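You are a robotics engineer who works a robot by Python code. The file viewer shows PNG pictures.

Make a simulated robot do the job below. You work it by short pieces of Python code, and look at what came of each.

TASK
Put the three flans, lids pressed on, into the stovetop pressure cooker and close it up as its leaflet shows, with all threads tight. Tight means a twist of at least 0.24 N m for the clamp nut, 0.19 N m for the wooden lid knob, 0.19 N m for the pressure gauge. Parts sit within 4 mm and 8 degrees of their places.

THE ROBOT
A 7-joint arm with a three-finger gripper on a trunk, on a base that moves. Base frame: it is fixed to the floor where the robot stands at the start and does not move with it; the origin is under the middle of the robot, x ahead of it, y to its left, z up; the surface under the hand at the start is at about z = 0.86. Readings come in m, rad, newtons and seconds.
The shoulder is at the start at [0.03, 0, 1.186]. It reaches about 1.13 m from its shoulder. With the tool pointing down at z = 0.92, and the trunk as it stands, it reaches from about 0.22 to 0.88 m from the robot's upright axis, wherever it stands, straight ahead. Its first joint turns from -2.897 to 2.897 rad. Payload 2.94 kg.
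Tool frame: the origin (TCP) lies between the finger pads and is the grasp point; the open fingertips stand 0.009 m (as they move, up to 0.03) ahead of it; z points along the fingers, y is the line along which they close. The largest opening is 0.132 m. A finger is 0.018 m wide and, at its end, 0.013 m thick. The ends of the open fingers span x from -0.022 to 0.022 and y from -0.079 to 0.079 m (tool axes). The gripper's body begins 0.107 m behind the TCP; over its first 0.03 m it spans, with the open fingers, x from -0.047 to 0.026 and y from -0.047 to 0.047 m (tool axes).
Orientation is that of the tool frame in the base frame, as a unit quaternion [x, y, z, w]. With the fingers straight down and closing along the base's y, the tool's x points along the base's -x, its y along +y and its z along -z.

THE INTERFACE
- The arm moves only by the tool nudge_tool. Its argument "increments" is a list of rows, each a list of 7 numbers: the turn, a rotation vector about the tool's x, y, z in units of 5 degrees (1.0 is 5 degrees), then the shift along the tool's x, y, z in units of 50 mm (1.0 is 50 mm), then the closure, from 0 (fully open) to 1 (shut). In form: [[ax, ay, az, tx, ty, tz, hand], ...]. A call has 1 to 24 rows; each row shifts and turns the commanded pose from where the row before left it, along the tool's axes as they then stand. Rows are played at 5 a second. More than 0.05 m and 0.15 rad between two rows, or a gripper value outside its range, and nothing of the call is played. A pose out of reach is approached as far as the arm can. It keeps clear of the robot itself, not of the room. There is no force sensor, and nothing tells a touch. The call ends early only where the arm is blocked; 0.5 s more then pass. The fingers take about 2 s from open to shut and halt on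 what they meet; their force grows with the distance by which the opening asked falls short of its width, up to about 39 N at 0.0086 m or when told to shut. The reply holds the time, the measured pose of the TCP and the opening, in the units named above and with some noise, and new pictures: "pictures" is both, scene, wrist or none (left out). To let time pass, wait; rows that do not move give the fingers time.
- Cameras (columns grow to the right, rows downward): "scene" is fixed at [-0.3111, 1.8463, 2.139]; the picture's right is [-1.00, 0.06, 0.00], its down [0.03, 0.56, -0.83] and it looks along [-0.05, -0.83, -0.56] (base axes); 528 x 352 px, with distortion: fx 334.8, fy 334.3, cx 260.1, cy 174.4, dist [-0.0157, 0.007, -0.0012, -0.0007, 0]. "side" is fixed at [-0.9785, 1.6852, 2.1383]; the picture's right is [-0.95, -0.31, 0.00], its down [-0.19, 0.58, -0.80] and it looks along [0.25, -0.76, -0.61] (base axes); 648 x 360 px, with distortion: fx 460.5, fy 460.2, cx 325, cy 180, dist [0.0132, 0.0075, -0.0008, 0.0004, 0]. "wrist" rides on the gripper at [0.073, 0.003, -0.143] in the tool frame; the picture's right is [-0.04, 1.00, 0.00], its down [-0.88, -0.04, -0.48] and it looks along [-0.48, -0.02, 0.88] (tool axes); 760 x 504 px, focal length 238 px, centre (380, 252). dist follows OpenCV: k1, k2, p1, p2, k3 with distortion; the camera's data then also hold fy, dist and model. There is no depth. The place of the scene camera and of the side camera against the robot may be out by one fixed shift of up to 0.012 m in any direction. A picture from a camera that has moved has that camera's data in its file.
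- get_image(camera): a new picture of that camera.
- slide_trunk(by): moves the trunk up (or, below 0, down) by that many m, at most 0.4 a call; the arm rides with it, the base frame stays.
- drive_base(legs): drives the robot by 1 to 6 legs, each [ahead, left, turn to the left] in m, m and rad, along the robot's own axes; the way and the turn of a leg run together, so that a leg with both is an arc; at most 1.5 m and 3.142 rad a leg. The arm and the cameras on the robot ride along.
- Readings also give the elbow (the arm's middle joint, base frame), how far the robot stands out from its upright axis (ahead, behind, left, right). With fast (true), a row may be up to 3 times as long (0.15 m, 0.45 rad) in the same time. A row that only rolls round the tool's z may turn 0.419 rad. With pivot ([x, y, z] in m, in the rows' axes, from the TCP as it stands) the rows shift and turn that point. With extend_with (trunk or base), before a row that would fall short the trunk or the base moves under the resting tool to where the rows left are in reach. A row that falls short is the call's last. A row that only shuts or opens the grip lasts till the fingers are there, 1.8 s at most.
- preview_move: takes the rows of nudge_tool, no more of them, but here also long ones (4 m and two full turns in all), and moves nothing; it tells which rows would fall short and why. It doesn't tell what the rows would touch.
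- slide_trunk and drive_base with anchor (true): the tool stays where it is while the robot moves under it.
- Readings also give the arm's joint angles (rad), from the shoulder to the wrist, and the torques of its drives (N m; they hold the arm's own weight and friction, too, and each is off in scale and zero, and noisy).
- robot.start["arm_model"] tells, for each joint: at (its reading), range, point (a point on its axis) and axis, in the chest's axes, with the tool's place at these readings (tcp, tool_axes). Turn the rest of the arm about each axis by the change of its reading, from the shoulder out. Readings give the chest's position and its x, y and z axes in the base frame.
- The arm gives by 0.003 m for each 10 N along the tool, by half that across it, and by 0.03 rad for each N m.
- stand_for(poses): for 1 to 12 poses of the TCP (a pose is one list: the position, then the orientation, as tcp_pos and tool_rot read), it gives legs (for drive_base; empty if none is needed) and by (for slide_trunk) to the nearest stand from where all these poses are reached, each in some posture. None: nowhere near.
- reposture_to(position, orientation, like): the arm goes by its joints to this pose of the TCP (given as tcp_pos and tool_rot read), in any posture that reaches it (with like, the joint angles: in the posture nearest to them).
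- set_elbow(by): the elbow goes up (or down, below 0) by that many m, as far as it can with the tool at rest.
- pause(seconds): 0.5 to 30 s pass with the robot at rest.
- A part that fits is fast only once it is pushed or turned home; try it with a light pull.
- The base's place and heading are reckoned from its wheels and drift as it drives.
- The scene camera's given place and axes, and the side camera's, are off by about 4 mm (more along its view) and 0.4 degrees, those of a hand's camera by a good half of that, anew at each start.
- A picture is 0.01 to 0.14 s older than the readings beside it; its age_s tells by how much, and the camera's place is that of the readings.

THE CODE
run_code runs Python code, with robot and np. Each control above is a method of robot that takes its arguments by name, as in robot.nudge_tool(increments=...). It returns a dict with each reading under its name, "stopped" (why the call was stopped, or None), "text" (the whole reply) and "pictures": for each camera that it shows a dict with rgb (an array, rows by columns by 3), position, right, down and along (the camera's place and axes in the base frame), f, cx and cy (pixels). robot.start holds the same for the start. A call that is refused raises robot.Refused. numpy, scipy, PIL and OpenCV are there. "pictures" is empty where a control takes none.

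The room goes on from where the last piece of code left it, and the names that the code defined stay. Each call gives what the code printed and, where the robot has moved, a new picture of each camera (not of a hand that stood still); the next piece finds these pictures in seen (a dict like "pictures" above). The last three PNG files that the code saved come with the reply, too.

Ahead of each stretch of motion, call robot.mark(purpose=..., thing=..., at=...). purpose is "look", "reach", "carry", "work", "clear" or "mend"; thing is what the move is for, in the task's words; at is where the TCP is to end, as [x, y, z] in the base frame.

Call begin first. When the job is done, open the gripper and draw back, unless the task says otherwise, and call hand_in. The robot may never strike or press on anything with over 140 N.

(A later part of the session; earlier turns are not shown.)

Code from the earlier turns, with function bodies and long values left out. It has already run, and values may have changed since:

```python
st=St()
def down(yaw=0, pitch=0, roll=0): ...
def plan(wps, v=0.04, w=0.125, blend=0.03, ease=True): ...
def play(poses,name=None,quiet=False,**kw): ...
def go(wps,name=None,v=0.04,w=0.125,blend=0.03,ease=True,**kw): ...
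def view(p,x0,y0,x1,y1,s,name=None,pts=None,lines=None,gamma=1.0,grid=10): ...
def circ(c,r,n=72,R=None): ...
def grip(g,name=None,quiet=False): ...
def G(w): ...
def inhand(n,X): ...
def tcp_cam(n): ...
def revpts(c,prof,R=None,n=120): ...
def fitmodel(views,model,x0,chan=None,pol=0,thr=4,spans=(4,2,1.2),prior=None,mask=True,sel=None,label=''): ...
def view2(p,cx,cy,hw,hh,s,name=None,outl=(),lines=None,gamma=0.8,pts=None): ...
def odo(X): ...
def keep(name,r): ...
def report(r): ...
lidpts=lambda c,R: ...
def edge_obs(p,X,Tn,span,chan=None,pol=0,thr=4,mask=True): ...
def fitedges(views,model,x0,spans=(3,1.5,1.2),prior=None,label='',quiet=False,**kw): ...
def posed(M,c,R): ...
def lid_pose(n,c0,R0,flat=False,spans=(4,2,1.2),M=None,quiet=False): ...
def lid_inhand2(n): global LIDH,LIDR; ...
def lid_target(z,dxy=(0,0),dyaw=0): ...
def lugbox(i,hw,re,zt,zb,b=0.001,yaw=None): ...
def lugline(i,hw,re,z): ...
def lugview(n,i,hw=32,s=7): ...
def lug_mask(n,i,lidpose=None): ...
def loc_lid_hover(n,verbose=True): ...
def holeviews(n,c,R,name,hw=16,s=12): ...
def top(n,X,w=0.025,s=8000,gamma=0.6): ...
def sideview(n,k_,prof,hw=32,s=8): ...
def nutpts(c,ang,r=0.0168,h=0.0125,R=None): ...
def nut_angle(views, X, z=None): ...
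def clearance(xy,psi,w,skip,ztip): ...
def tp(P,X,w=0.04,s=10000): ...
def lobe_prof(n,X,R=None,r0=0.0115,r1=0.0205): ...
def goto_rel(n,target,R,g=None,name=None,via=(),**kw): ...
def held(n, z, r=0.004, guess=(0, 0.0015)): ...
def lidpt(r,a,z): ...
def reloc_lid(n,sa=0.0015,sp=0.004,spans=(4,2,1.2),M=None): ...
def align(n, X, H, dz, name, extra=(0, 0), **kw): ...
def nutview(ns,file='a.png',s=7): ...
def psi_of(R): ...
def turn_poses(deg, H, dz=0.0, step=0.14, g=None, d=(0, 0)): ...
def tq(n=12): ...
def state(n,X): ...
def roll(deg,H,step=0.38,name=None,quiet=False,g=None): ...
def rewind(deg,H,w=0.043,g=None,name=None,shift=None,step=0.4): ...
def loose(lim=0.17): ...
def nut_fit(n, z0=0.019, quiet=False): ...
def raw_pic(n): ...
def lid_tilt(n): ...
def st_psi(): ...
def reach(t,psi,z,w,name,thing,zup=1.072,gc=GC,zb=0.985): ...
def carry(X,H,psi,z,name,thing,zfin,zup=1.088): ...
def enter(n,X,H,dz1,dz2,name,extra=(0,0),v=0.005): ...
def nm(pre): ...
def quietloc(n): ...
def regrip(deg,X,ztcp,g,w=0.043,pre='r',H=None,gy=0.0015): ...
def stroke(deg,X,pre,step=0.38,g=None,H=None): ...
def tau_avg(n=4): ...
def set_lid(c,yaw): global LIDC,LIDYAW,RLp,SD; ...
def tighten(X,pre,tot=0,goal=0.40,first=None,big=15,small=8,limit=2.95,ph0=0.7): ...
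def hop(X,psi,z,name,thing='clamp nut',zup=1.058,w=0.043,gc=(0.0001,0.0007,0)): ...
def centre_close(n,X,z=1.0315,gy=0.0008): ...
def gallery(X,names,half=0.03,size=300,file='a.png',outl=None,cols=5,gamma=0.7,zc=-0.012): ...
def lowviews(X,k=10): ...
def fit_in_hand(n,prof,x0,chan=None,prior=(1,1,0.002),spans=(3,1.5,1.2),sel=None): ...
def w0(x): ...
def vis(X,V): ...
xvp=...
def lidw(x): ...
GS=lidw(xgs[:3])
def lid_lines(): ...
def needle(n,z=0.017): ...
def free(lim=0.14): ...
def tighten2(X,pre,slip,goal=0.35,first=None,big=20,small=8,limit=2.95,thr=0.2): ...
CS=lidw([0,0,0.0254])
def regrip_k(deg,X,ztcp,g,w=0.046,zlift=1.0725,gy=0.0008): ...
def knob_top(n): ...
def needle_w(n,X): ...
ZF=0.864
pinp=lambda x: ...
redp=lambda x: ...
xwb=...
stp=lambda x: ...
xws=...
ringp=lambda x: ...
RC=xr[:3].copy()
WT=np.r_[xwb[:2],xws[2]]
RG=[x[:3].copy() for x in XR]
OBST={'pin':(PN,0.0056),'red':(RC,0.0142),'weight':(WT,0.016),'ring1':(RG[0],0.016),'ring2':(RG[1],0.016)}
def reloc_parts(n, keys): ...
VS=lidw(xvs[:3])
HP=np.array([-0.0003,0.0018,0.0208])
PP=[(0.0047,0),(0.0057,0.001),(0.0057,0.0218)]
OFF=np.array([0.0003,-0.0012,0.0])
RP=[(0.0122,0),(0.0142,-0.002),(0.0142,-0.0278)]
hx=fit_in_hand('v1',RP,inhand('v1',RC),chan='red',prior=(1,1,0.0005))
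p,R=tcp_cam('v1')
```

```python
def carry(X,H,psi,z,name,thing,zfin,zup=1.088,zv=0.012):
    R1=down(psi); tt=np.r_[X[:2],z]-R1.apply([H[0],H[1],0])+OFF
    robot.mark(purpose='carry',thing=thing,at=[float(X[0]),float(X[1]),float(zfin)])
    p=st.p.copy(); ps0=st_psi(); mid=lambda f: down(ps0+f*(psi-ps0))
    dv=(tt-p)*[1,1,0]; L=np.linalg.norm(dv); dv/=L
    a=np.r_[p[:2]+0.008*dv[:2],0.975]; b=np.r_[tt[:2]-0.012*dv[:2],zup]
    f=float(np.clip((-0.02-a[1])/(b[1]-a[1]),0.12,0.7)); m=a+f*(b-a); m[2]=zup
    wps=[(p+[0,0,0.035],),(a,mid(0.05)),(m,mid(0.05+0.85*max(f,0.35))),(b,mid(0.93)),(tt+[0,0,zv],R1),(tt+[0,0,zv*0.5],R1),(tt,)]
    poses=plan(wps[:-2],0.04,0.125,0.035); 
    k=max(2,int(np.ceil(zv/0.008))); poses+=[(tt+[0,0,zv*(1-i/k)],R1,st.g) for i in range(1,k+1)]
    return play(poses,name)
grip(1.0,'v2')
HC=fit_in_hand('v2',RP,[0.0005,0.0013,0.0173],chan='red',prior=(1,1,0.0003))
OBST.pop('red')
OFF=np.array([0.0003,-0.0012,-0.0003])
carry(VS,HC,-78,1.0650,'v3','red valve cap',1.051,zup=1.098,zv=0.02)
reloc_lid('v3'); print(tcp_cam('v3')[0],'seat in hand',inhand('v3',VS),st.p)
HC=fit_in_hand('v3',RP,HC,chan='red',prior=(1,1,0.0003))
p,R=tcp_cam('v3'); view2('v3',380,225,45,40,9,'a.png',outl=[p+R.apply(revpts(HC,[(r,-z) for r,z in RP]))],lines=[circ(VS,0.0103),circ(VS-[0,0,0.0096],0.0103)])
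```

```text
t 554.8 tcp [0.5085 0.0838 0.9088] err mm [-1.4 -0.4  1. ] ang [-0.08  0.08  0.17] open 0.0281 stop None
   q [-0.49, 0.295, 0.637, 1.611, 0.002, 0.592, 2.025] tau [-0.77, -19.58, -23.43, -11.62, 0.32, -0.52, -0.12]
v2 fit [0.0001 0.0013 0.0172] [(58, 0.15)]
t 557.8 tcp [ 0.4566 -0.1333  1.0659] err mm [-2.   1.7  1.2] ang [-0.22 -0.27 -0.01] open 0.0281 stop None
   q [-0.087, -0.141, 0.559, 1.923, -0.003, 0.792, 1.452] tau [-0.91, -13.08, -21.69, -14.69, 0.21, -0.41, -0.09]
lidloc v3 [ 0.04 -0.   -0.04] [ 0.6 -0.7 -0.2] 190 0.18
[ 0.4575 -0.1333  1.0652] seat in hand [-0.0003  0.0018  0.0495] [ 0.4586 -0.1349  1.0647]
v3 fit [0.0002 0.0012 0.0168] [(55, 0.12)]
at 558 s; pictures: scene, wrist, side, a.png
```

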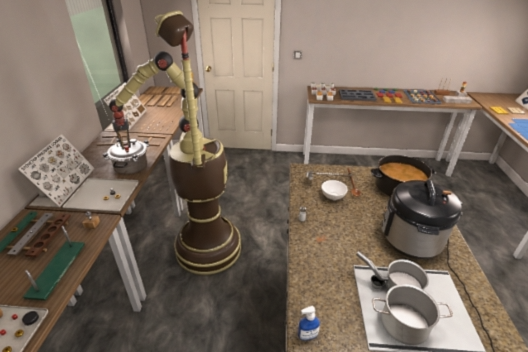

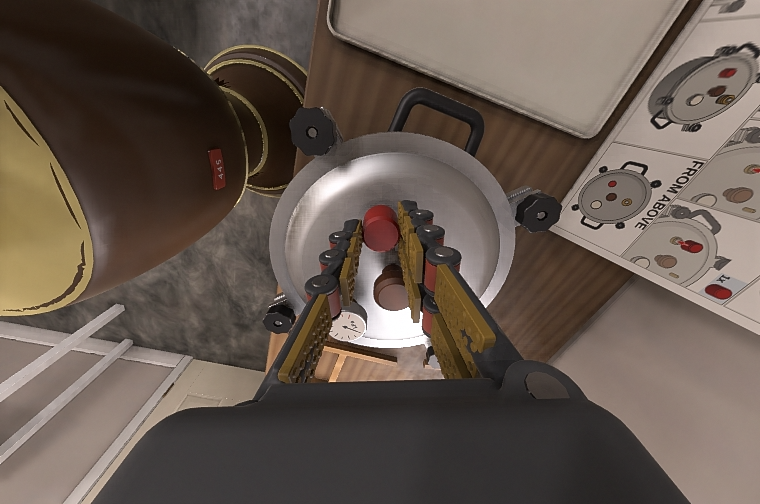

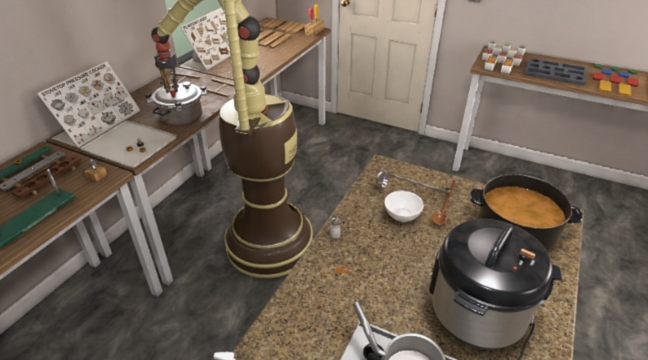

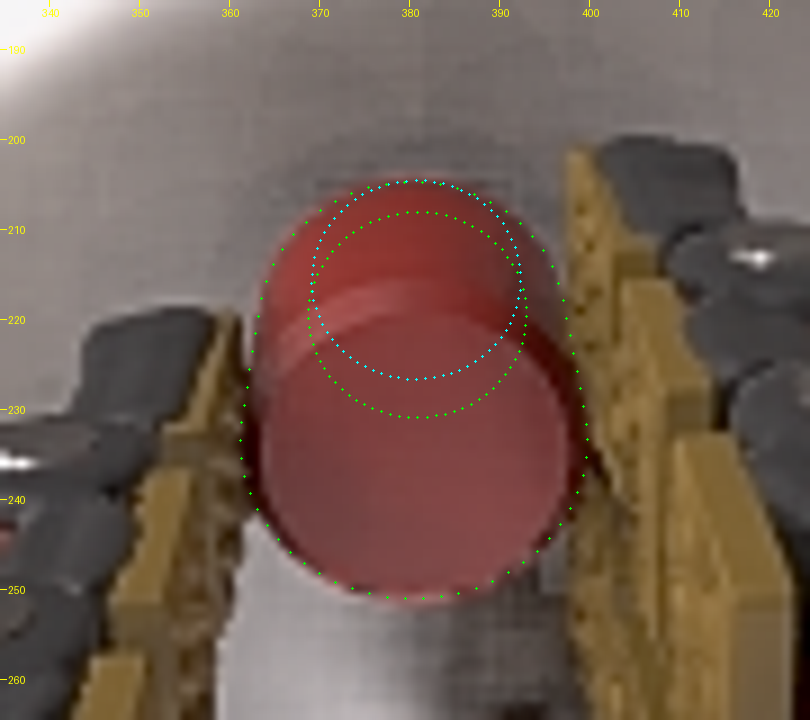

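```python
HC=np.array([0.0001,0.0013,0.0171])
go([(st.p+st.R.apply([-0.0002,0.0001,0])+[0,0,-0.009],)],'v4',v=0.004)
reloc_lid('v4'); print(tcp_cam('v4')[0],'seat in hand',inhand('v4',VS),st.p)
fit_in_hand('v4',RP,HC,chan='red',prior=(1,1,0.0003))
nutview(['v3','v4'])
```

```text
t 558.9 tcp [ 0.4586 -0.1338  1.0556] err mm [-0.1  1.3 -0.1] ang [-0.22 -0.27 -0.01] open 0.0281 stop None
   q [-0.086, -0.133, 0.569, 1.925, -0.003, 0.771, 1.452] tau [-1.47, -12.51, -20.9, -14.28, 0.3, -0.36, -0.09]
lidloc v4 [ 0.04 -0.01 -0.05] [ 0.4 -1.   1.4] 197 0.12
[ 0.4578 -0.1335  1.0563] seat in hand [-0.      0.0016  0.0406] [ 0.4587 -0.1351  1.0557]
v4 fit [0.0004 0.0013 0.0163] [(53, 0.1)]
at 559 s; pictures: scene, wrist, side, a.png
```

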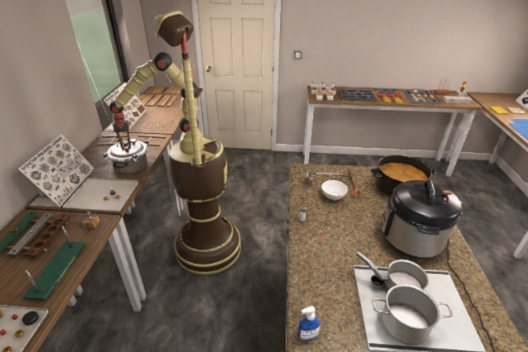

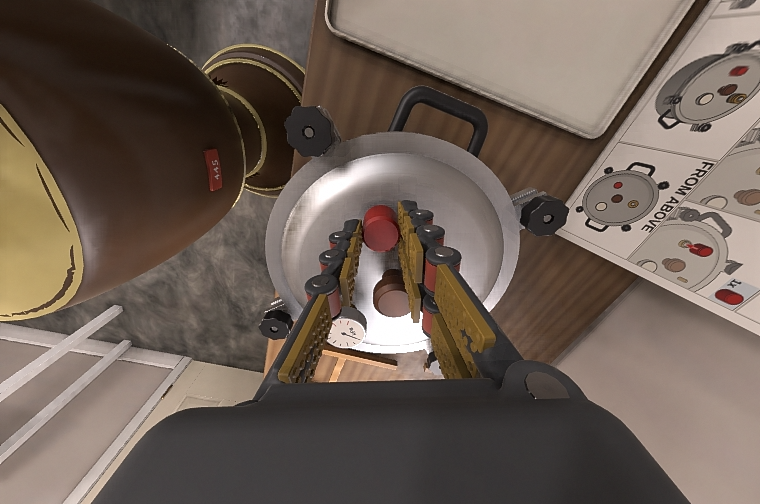

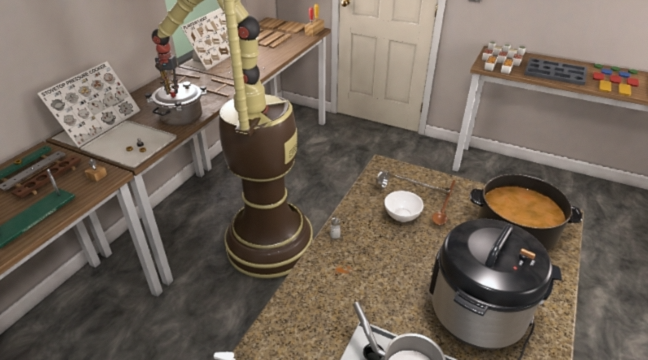

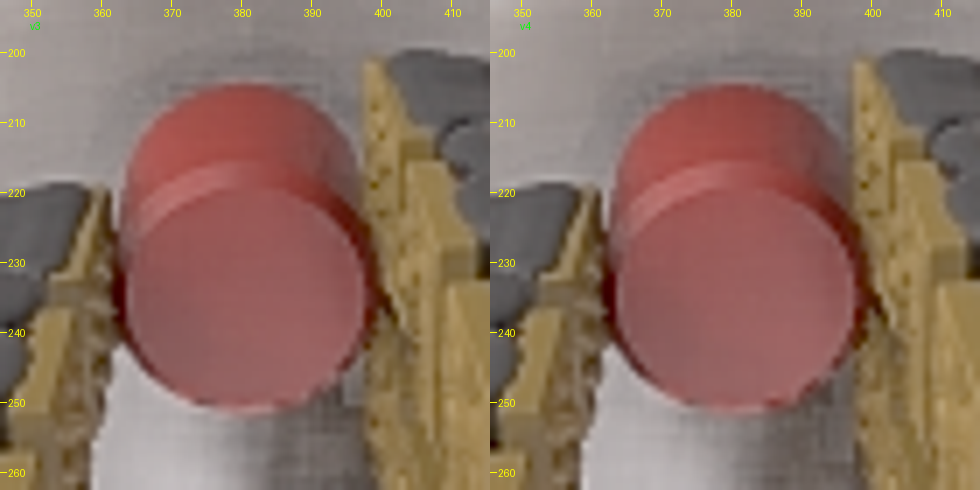

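```python
robot.mark(purpose='work',thing='red valve cap',at=[float(VS[0]),float(VS[1]),1.0505])
go([(st.p+[0,0,-0.0085],)],'v5',v=0.004)
reloc_lid('v5'); print(tcp_cam('v5')[0],'seat in hand',inhand('v5',VS),st.p)
fit_in_hand('v5',RP,HC,chan='red',prior=(1,1,0.0003))
nutview(['v4','v5'])
```

```text
t 559.8 tcp [ 0.4585 -0.1346  1.0517] err mm [-0.2  0.5  4.5] ang [ 0.02 -0.16  0.08] open 0.0281 stop None
   q [-0.086, -0.124, 0.576, 1.923, -0.002, 0.763, 1.449] tau [0.02, -11.05, -18.38, -12.69, 0.13, -0.68, -0.22]
lidloc v5 [ 0.05 -0.01 -0.05] [ 0.5  0.8 -0. ] 189 0.12
[ 0.4577 -0.1337  1.0509] seat in hand [0.     0.0018 0.0352] [ 0.4587 -0.1351  1.0472]
v5 fit [0.0006 0.0013 0.0157] [(55, 0.1)]
at 560 s; pictures: scene, wrist, side, a.png
```

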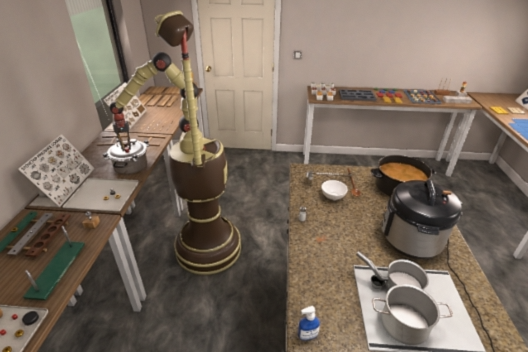

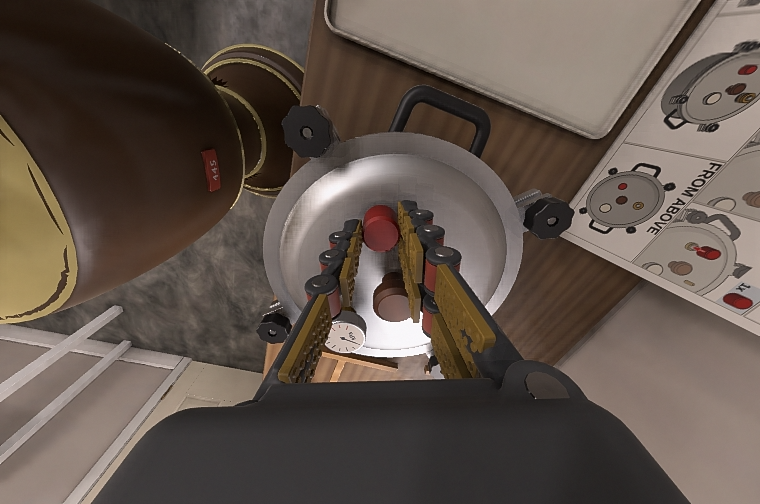

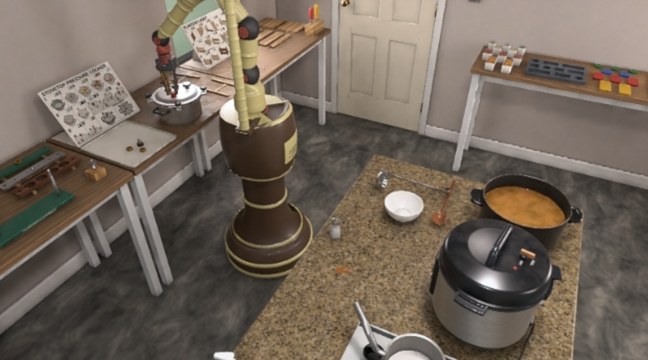

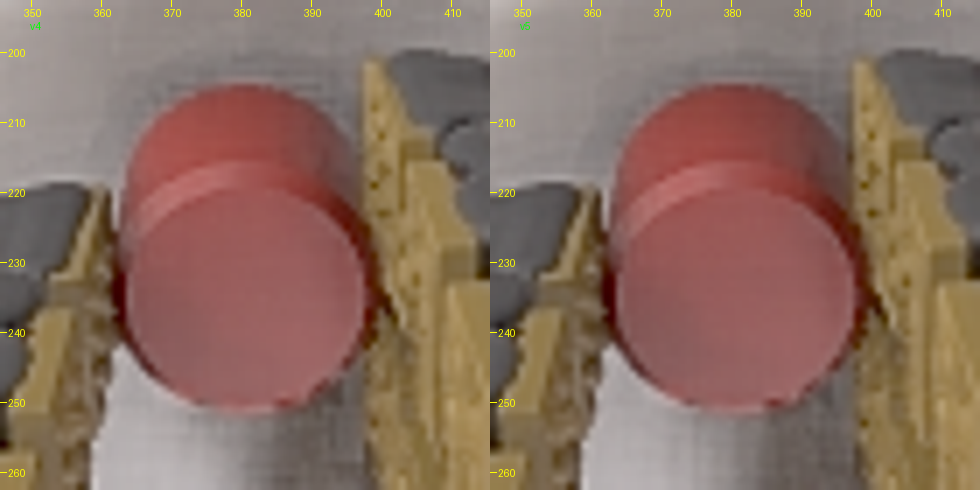

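```python
go([(st.p+[0,0,-0.006],)],'v6',v=0.004)
reloc_lid('v6'); print(tcp_cam('v6')[0],'seat in hand',inhand('v6',VS),st.p)
fit_in_hand('v6',RP,HC,chan='red',prior=(1,1,0.0003))
nutview(['v5','v6'])
```

```text
t 560.5 tcp [ 0.4585 -0.1346  1.0516] err mm [-0.2  0.5 10.4] ang [-0.22 -0.27 -0.01] open 0.0281 stop None
   q [-0.086, -0.119, 0.576, 1.918, -0.003, 0.761, 1.45] tau [-0.48, -7.08, -13.43, -9.58, 0.14, -1.84, -0.17]
lidloc v6 [ 0.05 -0.01 -0.05] [0.5 0.8 0. ] 191 0.13
[ 0.4576 -0.1337  1.0509] seat in hand [0.     0.0018 0.0352] [ 0.4587 -0.1351  1.0412]
v6 fit [0.0006 0.0013 0.0157] [(55, 0.12)]
at 561 s; pictures: scene, wrist, side, a.png
```

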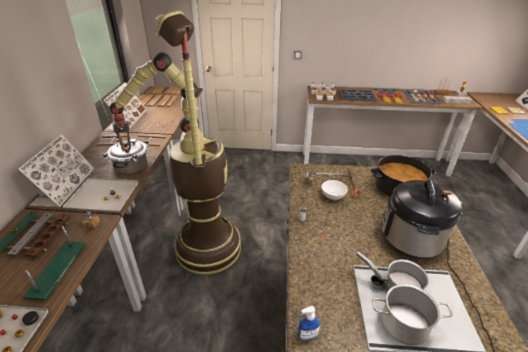

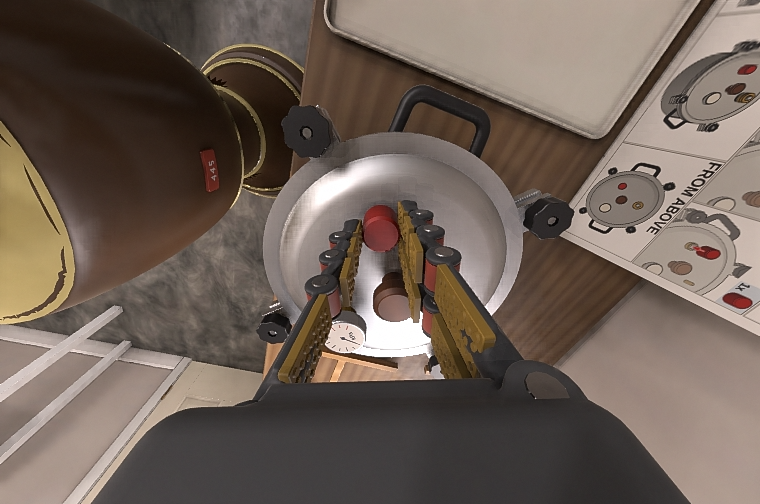

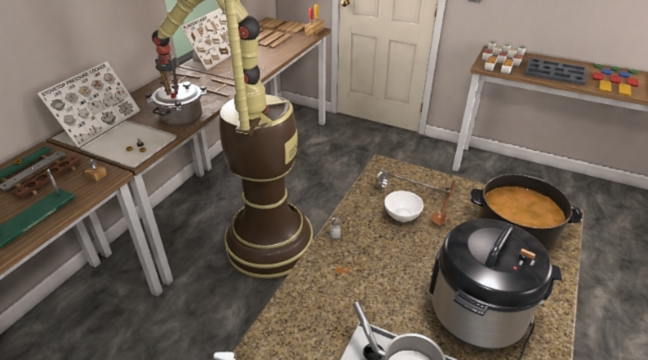

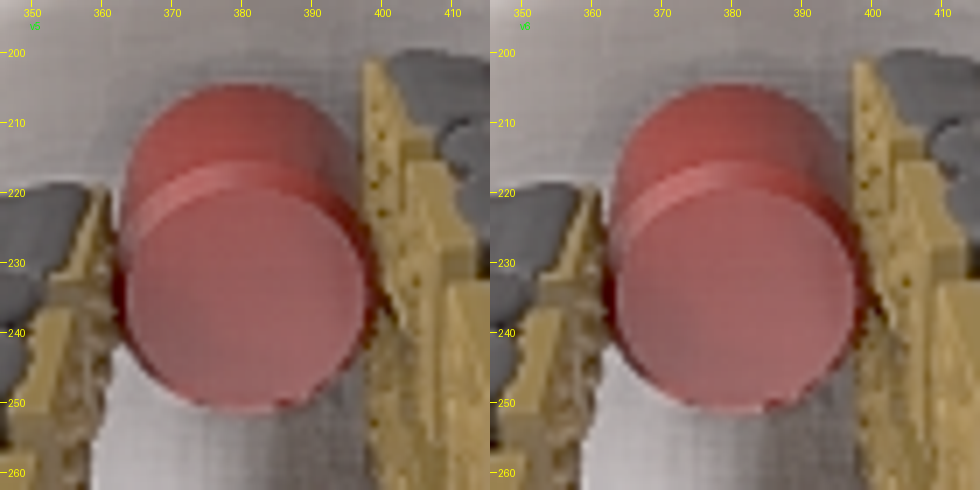

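```python
robot.mark(purpose='clear',thing='red valve cap',at=[float(VS[0]),float(VS[1]),1.085])
p=st.p+[0,0,0.009]
play([(st.p+[0,0,0.005],st.R,1.0),(p,st.R,1.0),(p,st.R,G(0.041))],'v7',quiet=True)
reloc_lid('v7'); xc=fitmodel(['v7'],lambda x:revpts(x,RP),[*VS[:2],1.0338],chan='red',prior=[1,1,0.0003],label='cap'); print(VS)
OFF=np.array([0.0012,-0.0008,-0.0005])
reach(WT,-60,0.9175,0.031,'w1','weight',zup=1.088,zb=1.02,gc=np.array([0,0.0015,0]))
reloc_parts('w1',['ring1','ring2'])
print(tcp_cam('w1')[0],inhand('w1',WT))
view2('w1',380,226,45,40,9,'a.png',outl=[revpts(WT,stp(xws)),revpts(xwb[:3],[(xwb[3],0),(xwb[3],ZF-xwb[2])])],pts=[WT])
```

```text
lidloc v7 [ 0.05 -0.01 -0.07] [ 0.6  0.8 -0. ] 189 0.18
cap fit [ 0.459  -0.1333  1.0344] [(110, 0.13)]
[ 0.4595 -0.1334  1.0156]
t 564.5 tcp [0.5006 0.1383 0.9182] err mm [-4.3 -0.3  1.2] ang [-0.21 -0.14 -0.1 ] open 0.0315 stop None
   q [-0.585, 0.326, 0.609, 1.56, -0.009, 0.641, 1.641] tau [0.01, -21.71, -24.04, -12.22, 0.26, -0.33, -0.2]
partloc w1 [-1.2 -0.2  0.9] [(114, 0.29), (111, 0.27)]
[0.5002 0.1395 0.9185] [-0.0017  0.0044  0.0171]
at 565 s; pictures: scene, wrist, side, a.png
```

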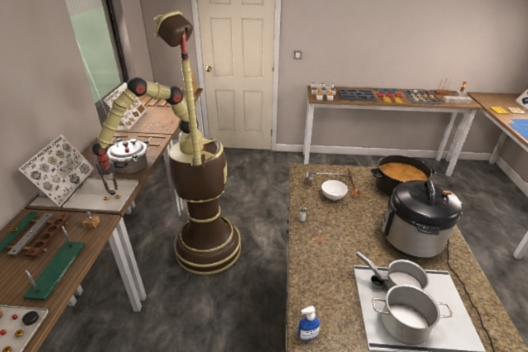

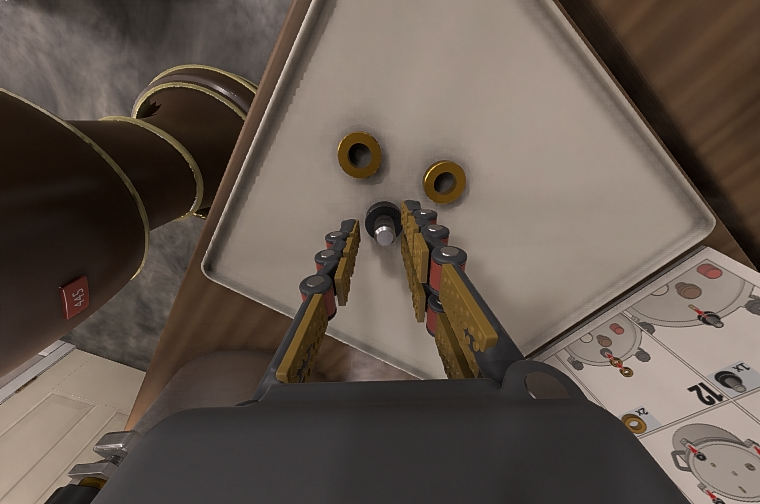

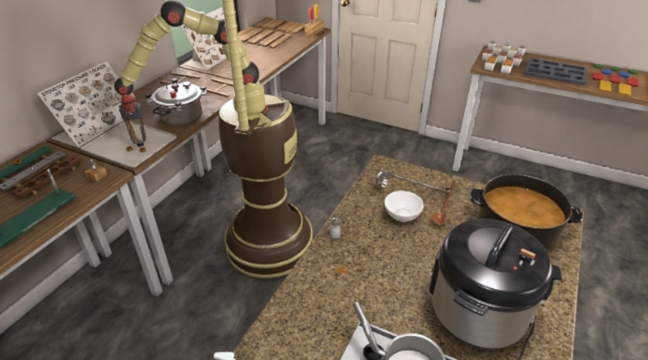

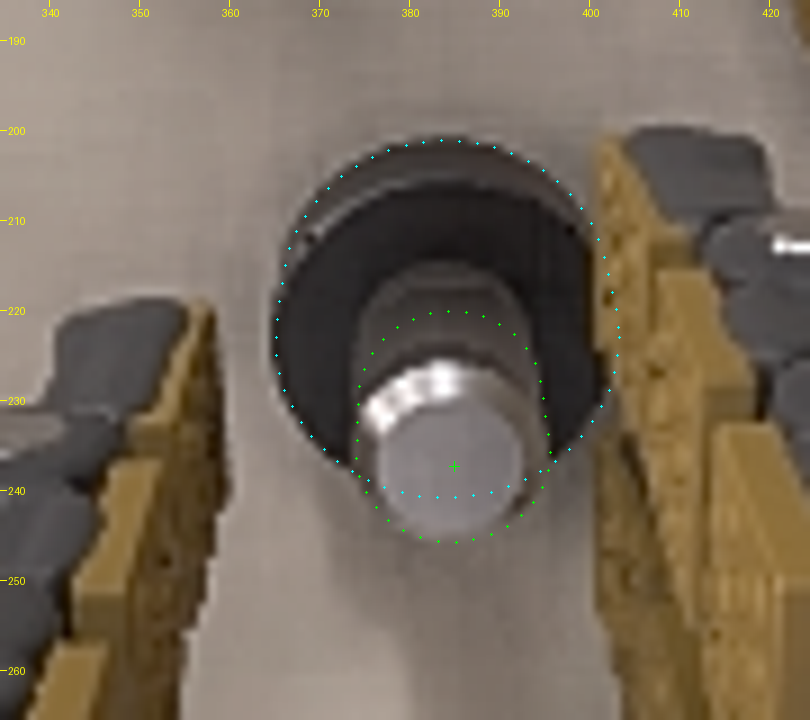

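```python
p=st.p+st.R.apply([-0.0013,0.0023,0]); g0=st.g
play([(p,st.R,g0),(p,st.R,G(0.026)),(p,st.R,1.0),(p,st.R,1.0)],'w2')
WB=[(0.0158,-0.0264),(0.0158,-0.0375)]
zt=odo(st.last['tcp_pos'])[2]-WT[2]; print(zt)
HW=fit_in_hand('w2',WB,[0,0.0015,0.0168],prior=(1,1,0.0003))
p,R=tcp_cam('w2'); view2('w2',380,226,45,40,9,'a.png',outl=[p+R.apply(revpts(HW,[(r,-z) for r,z in WB])),p+R.apply(revpts(HW,[(0.006,0)]))],pts=[p+R.apply(HW)])
```

```text
t 566.6 tcp [0.5035 0.1388 0.9181] err mm [-4.   0.2  1.1] ang [-0.1   0.06  0.06] open 0.0149 stop None
   q [-0.578, 0.332, 0.609, 1.555, 0.002, 0.641, 1.625] tau [-0.6, -22.05, -24.67, -12.69, 0.28, -0.38, -0.18]
0.016614864918679806
w2 fit [-0.0001  0.0014  0.0168] [(28, 0.1)]
at 567 s; pictures: scene, wrist, side, a.png
```

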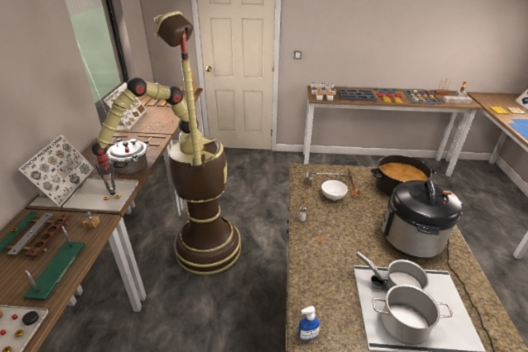

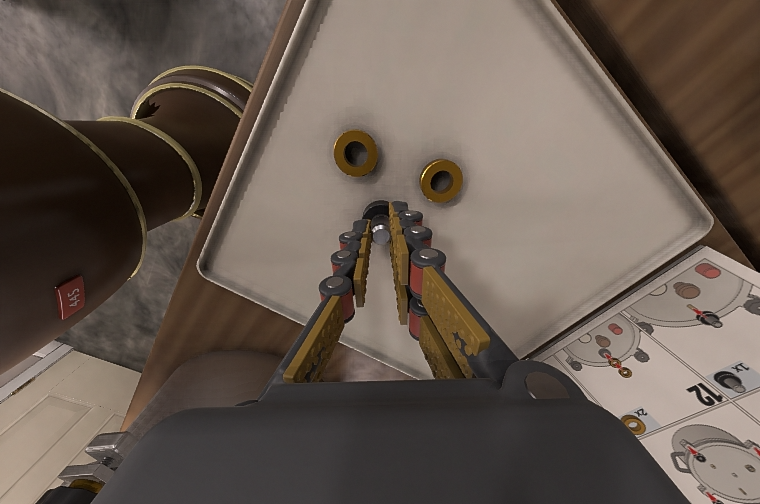

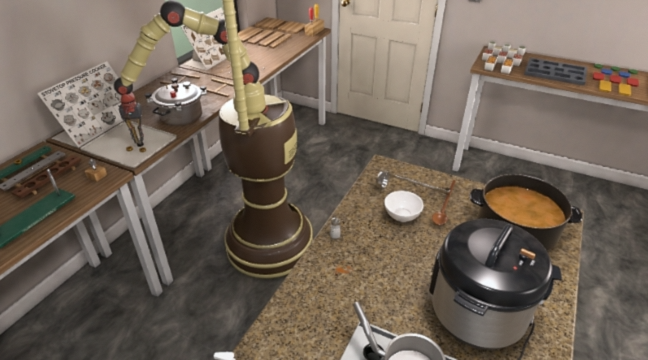

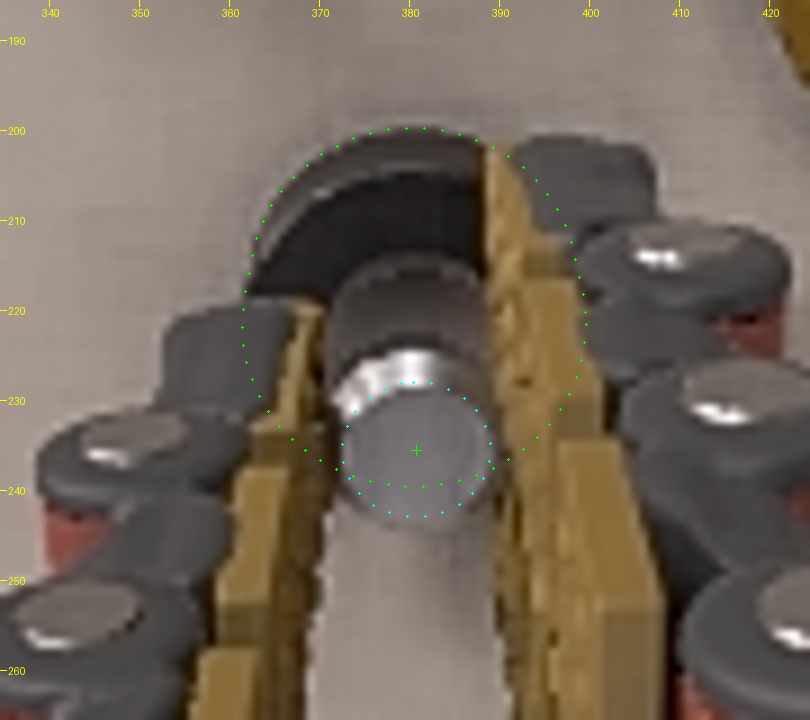

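```python
OBST.pop('weight')
VP=lidw(xvp[:3]); print(VP)
OFF=np.array([-0.0003,-0.0012,-0.0003])
carry(VP,HW,-45,1.0890,'w3','weight',1.065,zup=1.112,zv=0.012)
reloc_lid('w3'); print(tcp_cam('w3')[0],'vent in hand',inhand('w3',VP),st.p)
HW=fit_in_hand('w3',WB,HW,prior=(1,1,0.0003))
p,R=tcp_cam('w3'); view2('w3',380,222,45,40,9,'a.png',outl=[p+R.apply(revpts(HW,[(r,-z) for r,z in WB]))],lines=[circ(VP,0.0024),circ(VP-[0,0,0.0235],0.0036)])
view('w3',150,20,560,320,3,'b.png',lines=lid_lines()+[circ(np.r_[VS[:2],1.0338],0.0122),circ(np.r_[CS[:2],1.0425],0.015),circ(np.r_[GS[:2],1.0376],0.0207)],gamma=0.9)
```

```text
[ 0.5425 -0.2017  1.0295]
t 570.0 tcp [ 0.54   -0.204   1.0902] err mm [-1.1 -0.2  1.5] ang [-0.11  0.04 -0.13] open 0.0149 stop None
   q [0.066, 0.024, 0.497, 1.71, -0.002, 0.906, 0.724] tau [-1.34, -17.3, -23.75, -15.64, 0.28, -0.41, -0.11]
lidloc w3 [-0.   -0.   -0.02] [ 0.8 -0.3  0.5] 152 0.11
[ 0.5401 -0.2038  1.0893] vent in hand [-0.0001  0.0033  0.0597] [ 0.5411 -0.2038  1.0887]
w3 fit [-0.0003  0.0014  0.0168] [(32, 0.11)]
at 570 s; pictures: scene, wrist, side, a.png, b.png
```

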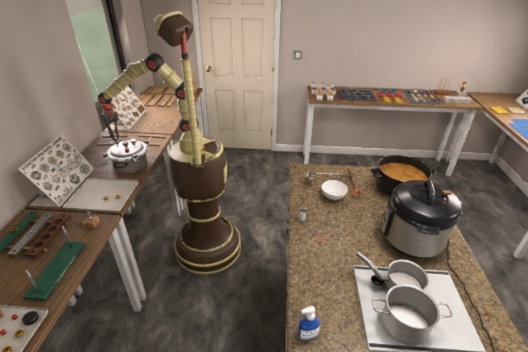

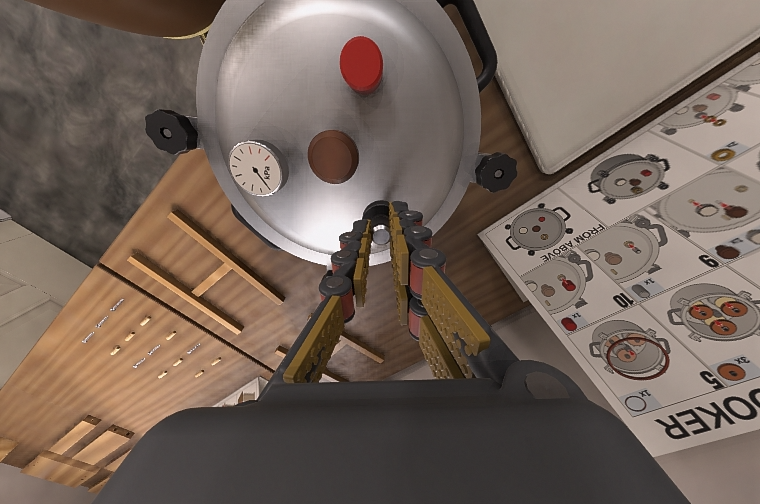

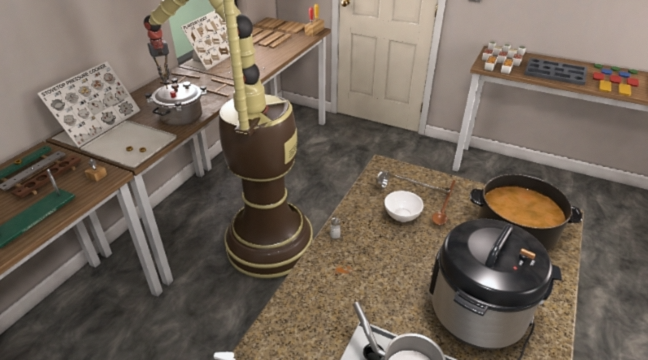

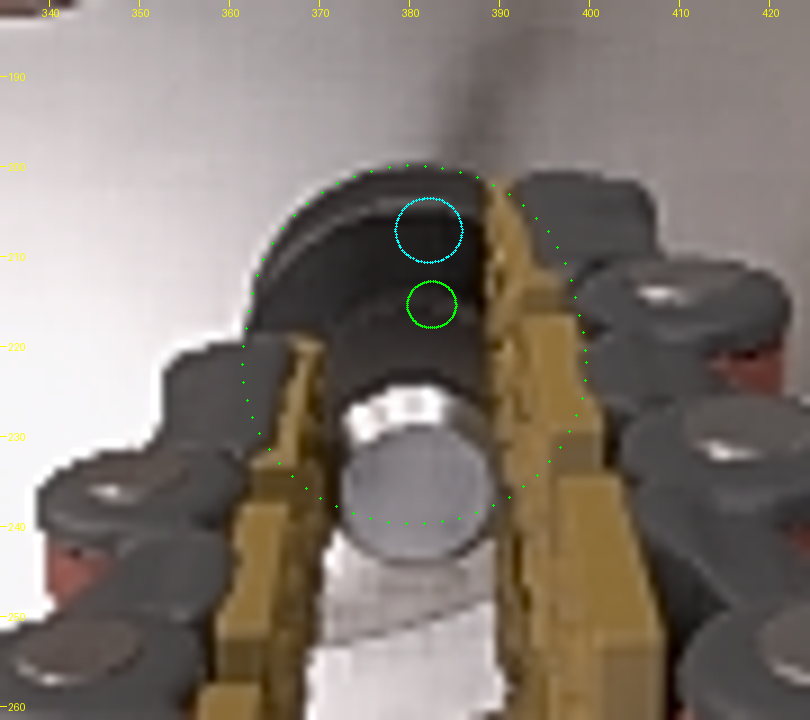

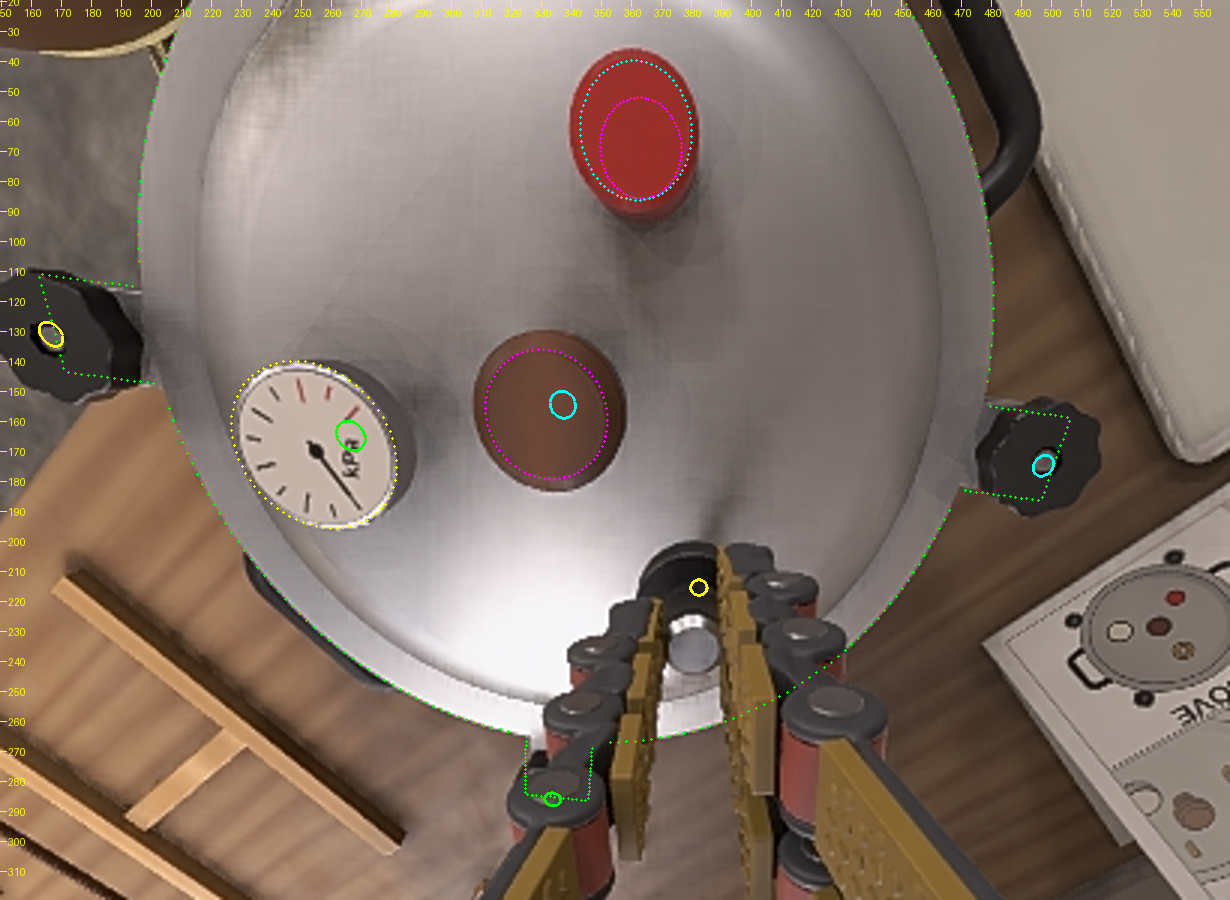

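```python
enter('w3',VP,HW+[0,0.0004,0.0375],0.003,0.0045,'w4',v=0.004)
reloc_lid('w4'); print(tcp_cam('w4')[0],'vent in hand',inhand('w4',VP),st.p)
fit_in_hand('w4',WB,HW,prior=(1,1,0.0003))
nutview(['w3','w4'])
```

```text
move [0.9 1.1 0. ]
t 571.1 tcp [ 0.5406 -0.2021  1.0814] err mm [-1.4  0.6  0.2] ang [-0.11  0.04 -0.13] open 0.0149 stop None
   q [0.063, 0.031, 0.506, 1.71, -0.002, 0.89, 0.726] tau [0.09, -17.31, -23.93, -15.82, 0.23, -0.13, -0.21]
lidloc w4 [-0.   -0.01 -0.03] [-0.3  0.2  0.5] 156 0.14
[ 0.5409 -0.2025  1.0817] vent in hand [-0.0004  0.0017  0.0522] [ 0.542  -0.2027  1.0812]
w4 fit [-0.0003  0.0015  0.0168] [(29, 0.11)]
at 571 s; pictures: scene, wrist, side, a.png
```

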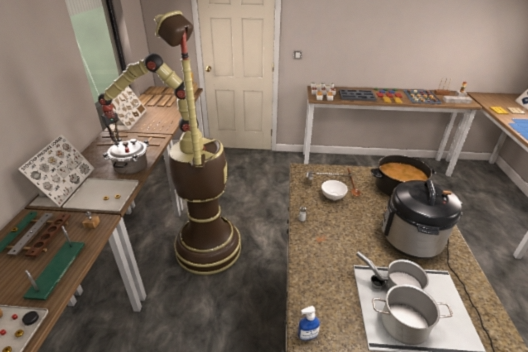

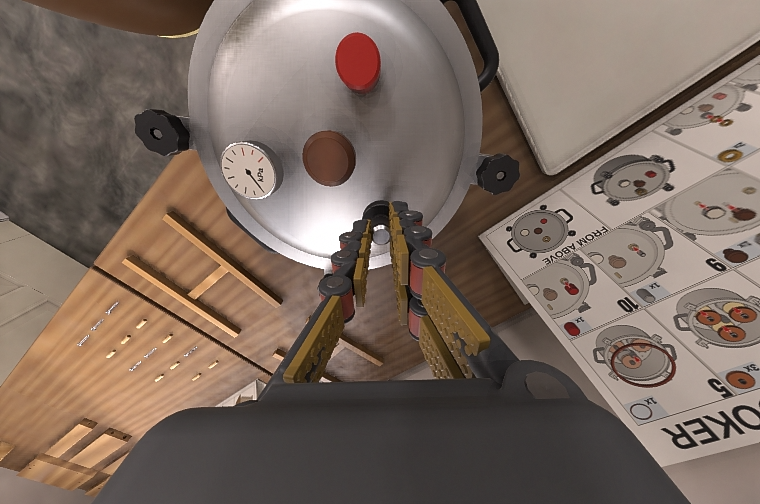

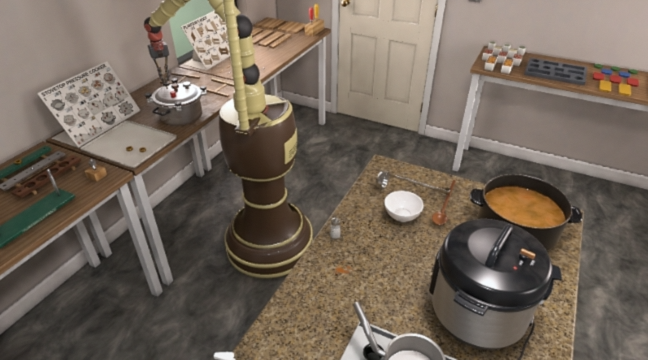

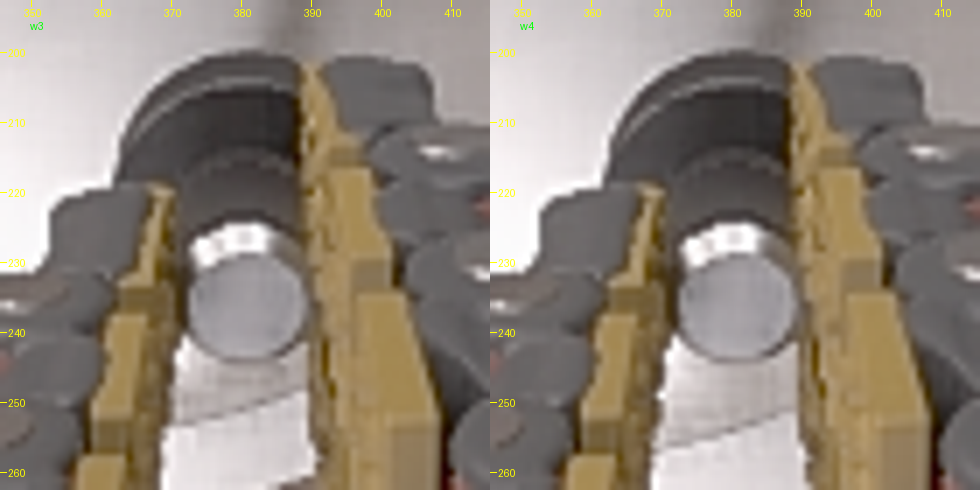

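```python
def lower_until(steps,pre,X,z0off=None):
    off0=odo(st.last['tcp_pos'])[2]-st.p[2]; t0=np.array(st.last['joint torques'])
    for dz in steps:
        n=nm(pre); go([(st.p+[0,0,-dz],)],n,v=0.005,quiet=True); quietloc(n)
        t=np.array(st.last['joint torques']); p=tcp_cam(n)[0]; F=(t[2]-t0[2])/0.5
        print(n,'tcp',p.round(4),'above cmd',round((p[2]-st.p[2])*1e3,1),'axis',inhand(n,X).round(4),'force ~',round(F,1),t)
        if F>3.0 and p[2]-st.p[2]>0.0015: break
    return n
n=lower_until([0.010,0.005,0.005,0.0035],'w',VP)
fit_in_hand(n,WB,HW,prior=(1,1,0.0003)); nutview(['w4',n])
```

```text
w_103 tcp [ 0.5406 -0.2022  1.0716] above cmd 0.4 axis [-0.0008  0.0018  0.042 ] force ~ 0.4 [ -0.26 -17.12 -23.72 -15.68   0.28  -0.3   -0.2 ]
w_104 tcp [ 0.5408 -0.2027  1.0674] above cmd 1.2 axis [-0.0004  0.0019  0.0379] force ~ -0.8 [ -0.89 -17.12 -24.31 -15.68   0.24  -0.14  -0.15]
w_105 tcp [ 0.5411 -0.2028  1.0624] above cmd 1.2 axis [-0.0001  0.0018  0.0328] force ~ -0.8 [ -0.5  -18.   -24.35 -15.4    0.17  -0.15  -0.15]
w_106 tcp [ 0.5406 -0.2019  1.0592] above cmd 1.5 axis [-0.001   0.0015  0.0297] force ~ 2.6 [  0.41 -16.38 -22.61 -14.48   0.1   -0.36  -0.17]
w_106 fit [-0.0001  0.0014  0.0167] [(29, 0.12)]
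at 574 s; pictures: scene, wrist, side, a.png
```

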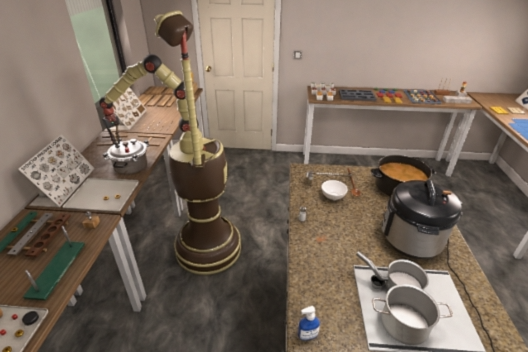

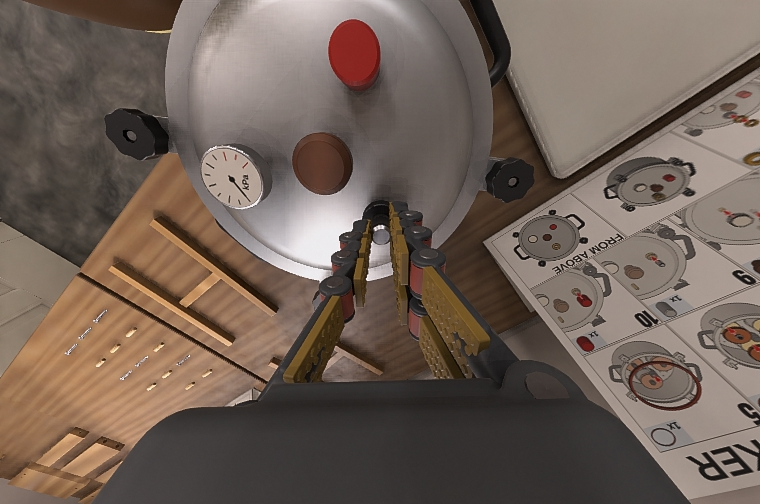

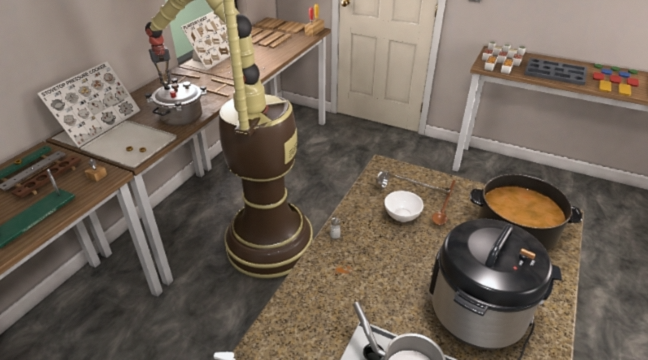

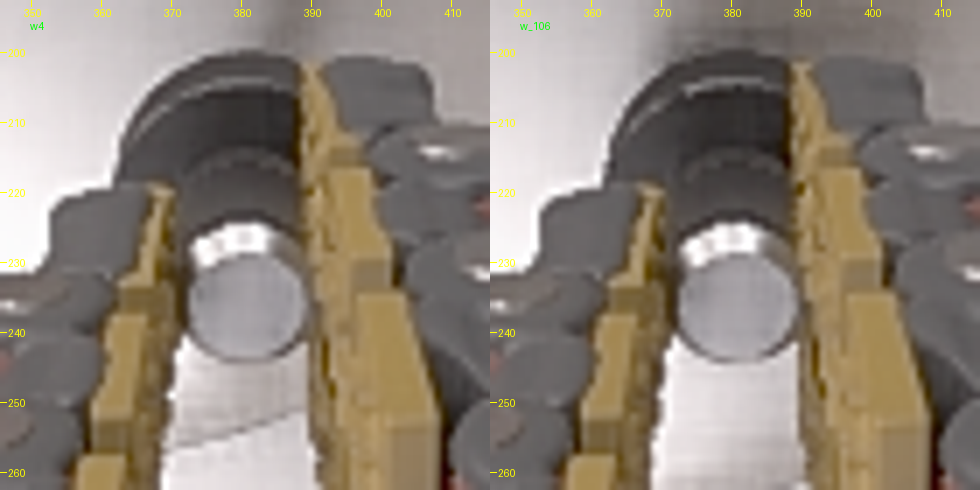

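```python
print(odo(st.last['tcp_pos']))
robot.mark(purpose='clear',thing='weight',at=[float(VP[0]),float(VP[1]),1.095])
grip(G(0.034),'w5',quiet=True)
reloc_lid('w5'); p,R=tcp_cam('w5')
xw=fitmodel(['w5'],lambda x:revpts(x,WB),[*VP[:2],1.0425],pol=1,thr=8,prior=[1,1,0.0003],label='weight'); print(VP)
view2('w5',380,226,45,40,7,'b.png',outl=[revpts(xw,WB),revpts(xw,[(0.006,0)])])
OFF=np.array([0.0028,-0.0008,-0.0003])
print(clearance(RG[1],-45,0.045,['ring2'],0.866))
reach(RG[1],-45,0.8975,0.045,'x1','brass ring',zup=1.095,zb=1.01,gc=np.array([0,0.0012,0]))
GPf=[(0.0151,0),(0.0158,-0.0007),(0.0158,-0.0095)]
reloc_parts('x1',['ring1','ring2'])
print(tcp_cam('x1')[0],inhand('x1',RG[1]))
hx=fit_in_hand('x1',GPf,inhand('x1',RG[1]),chan='sat',prior=(1,1,0.0005))
p,R=tcp_cam('x1'); view2('x1',380,230,45,40,9,'a.png',outl=[p+R.apply(revpts(hx,[(r,-z) for r,z in GPf])),p+R.apply(revpts(hx,[(0.0083,0)]))],pts=[p+R.apply(hx)])
```

```text
[ 0.5413 -0.2011  1.0578]
lidloc w5 [ 0.   -0.   -0.02] [0.8 0.3 0.3] 148 0.12
weight fit [ 0.5418 -0.2013  1.0442] [(55, 0.09)]
[ 0.5425 -0.2017  1.0295]
(np.float64(0.01675322563023822), 'ring1')
t 578.3 tcp [0.5317 0.1894 0.8966] err mm [-1.1  0.5 -0.6] ang [ 0.21 -0.09  0.38] open 0.0445 stop None
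   q [-0.623, 0.469, 0.571, 1.412, 0.002, 0.681, 1.401] tau [0.0, -24.71, -25.11, -13.46, 0.29, -0.34, -0.19]
partloc x1 [-1.  -0.1  0.7] [(123, 0.18), (104, 0.26)]
[0.5311 0.1903 0.8969] [ 0.0004 -0.      0.0232]
x1 fit [ 0.0008 -0.      0.0223] [(104, 0.21)]
at 578 s; pictures: scene, wrist, side, b.png, a.png
```

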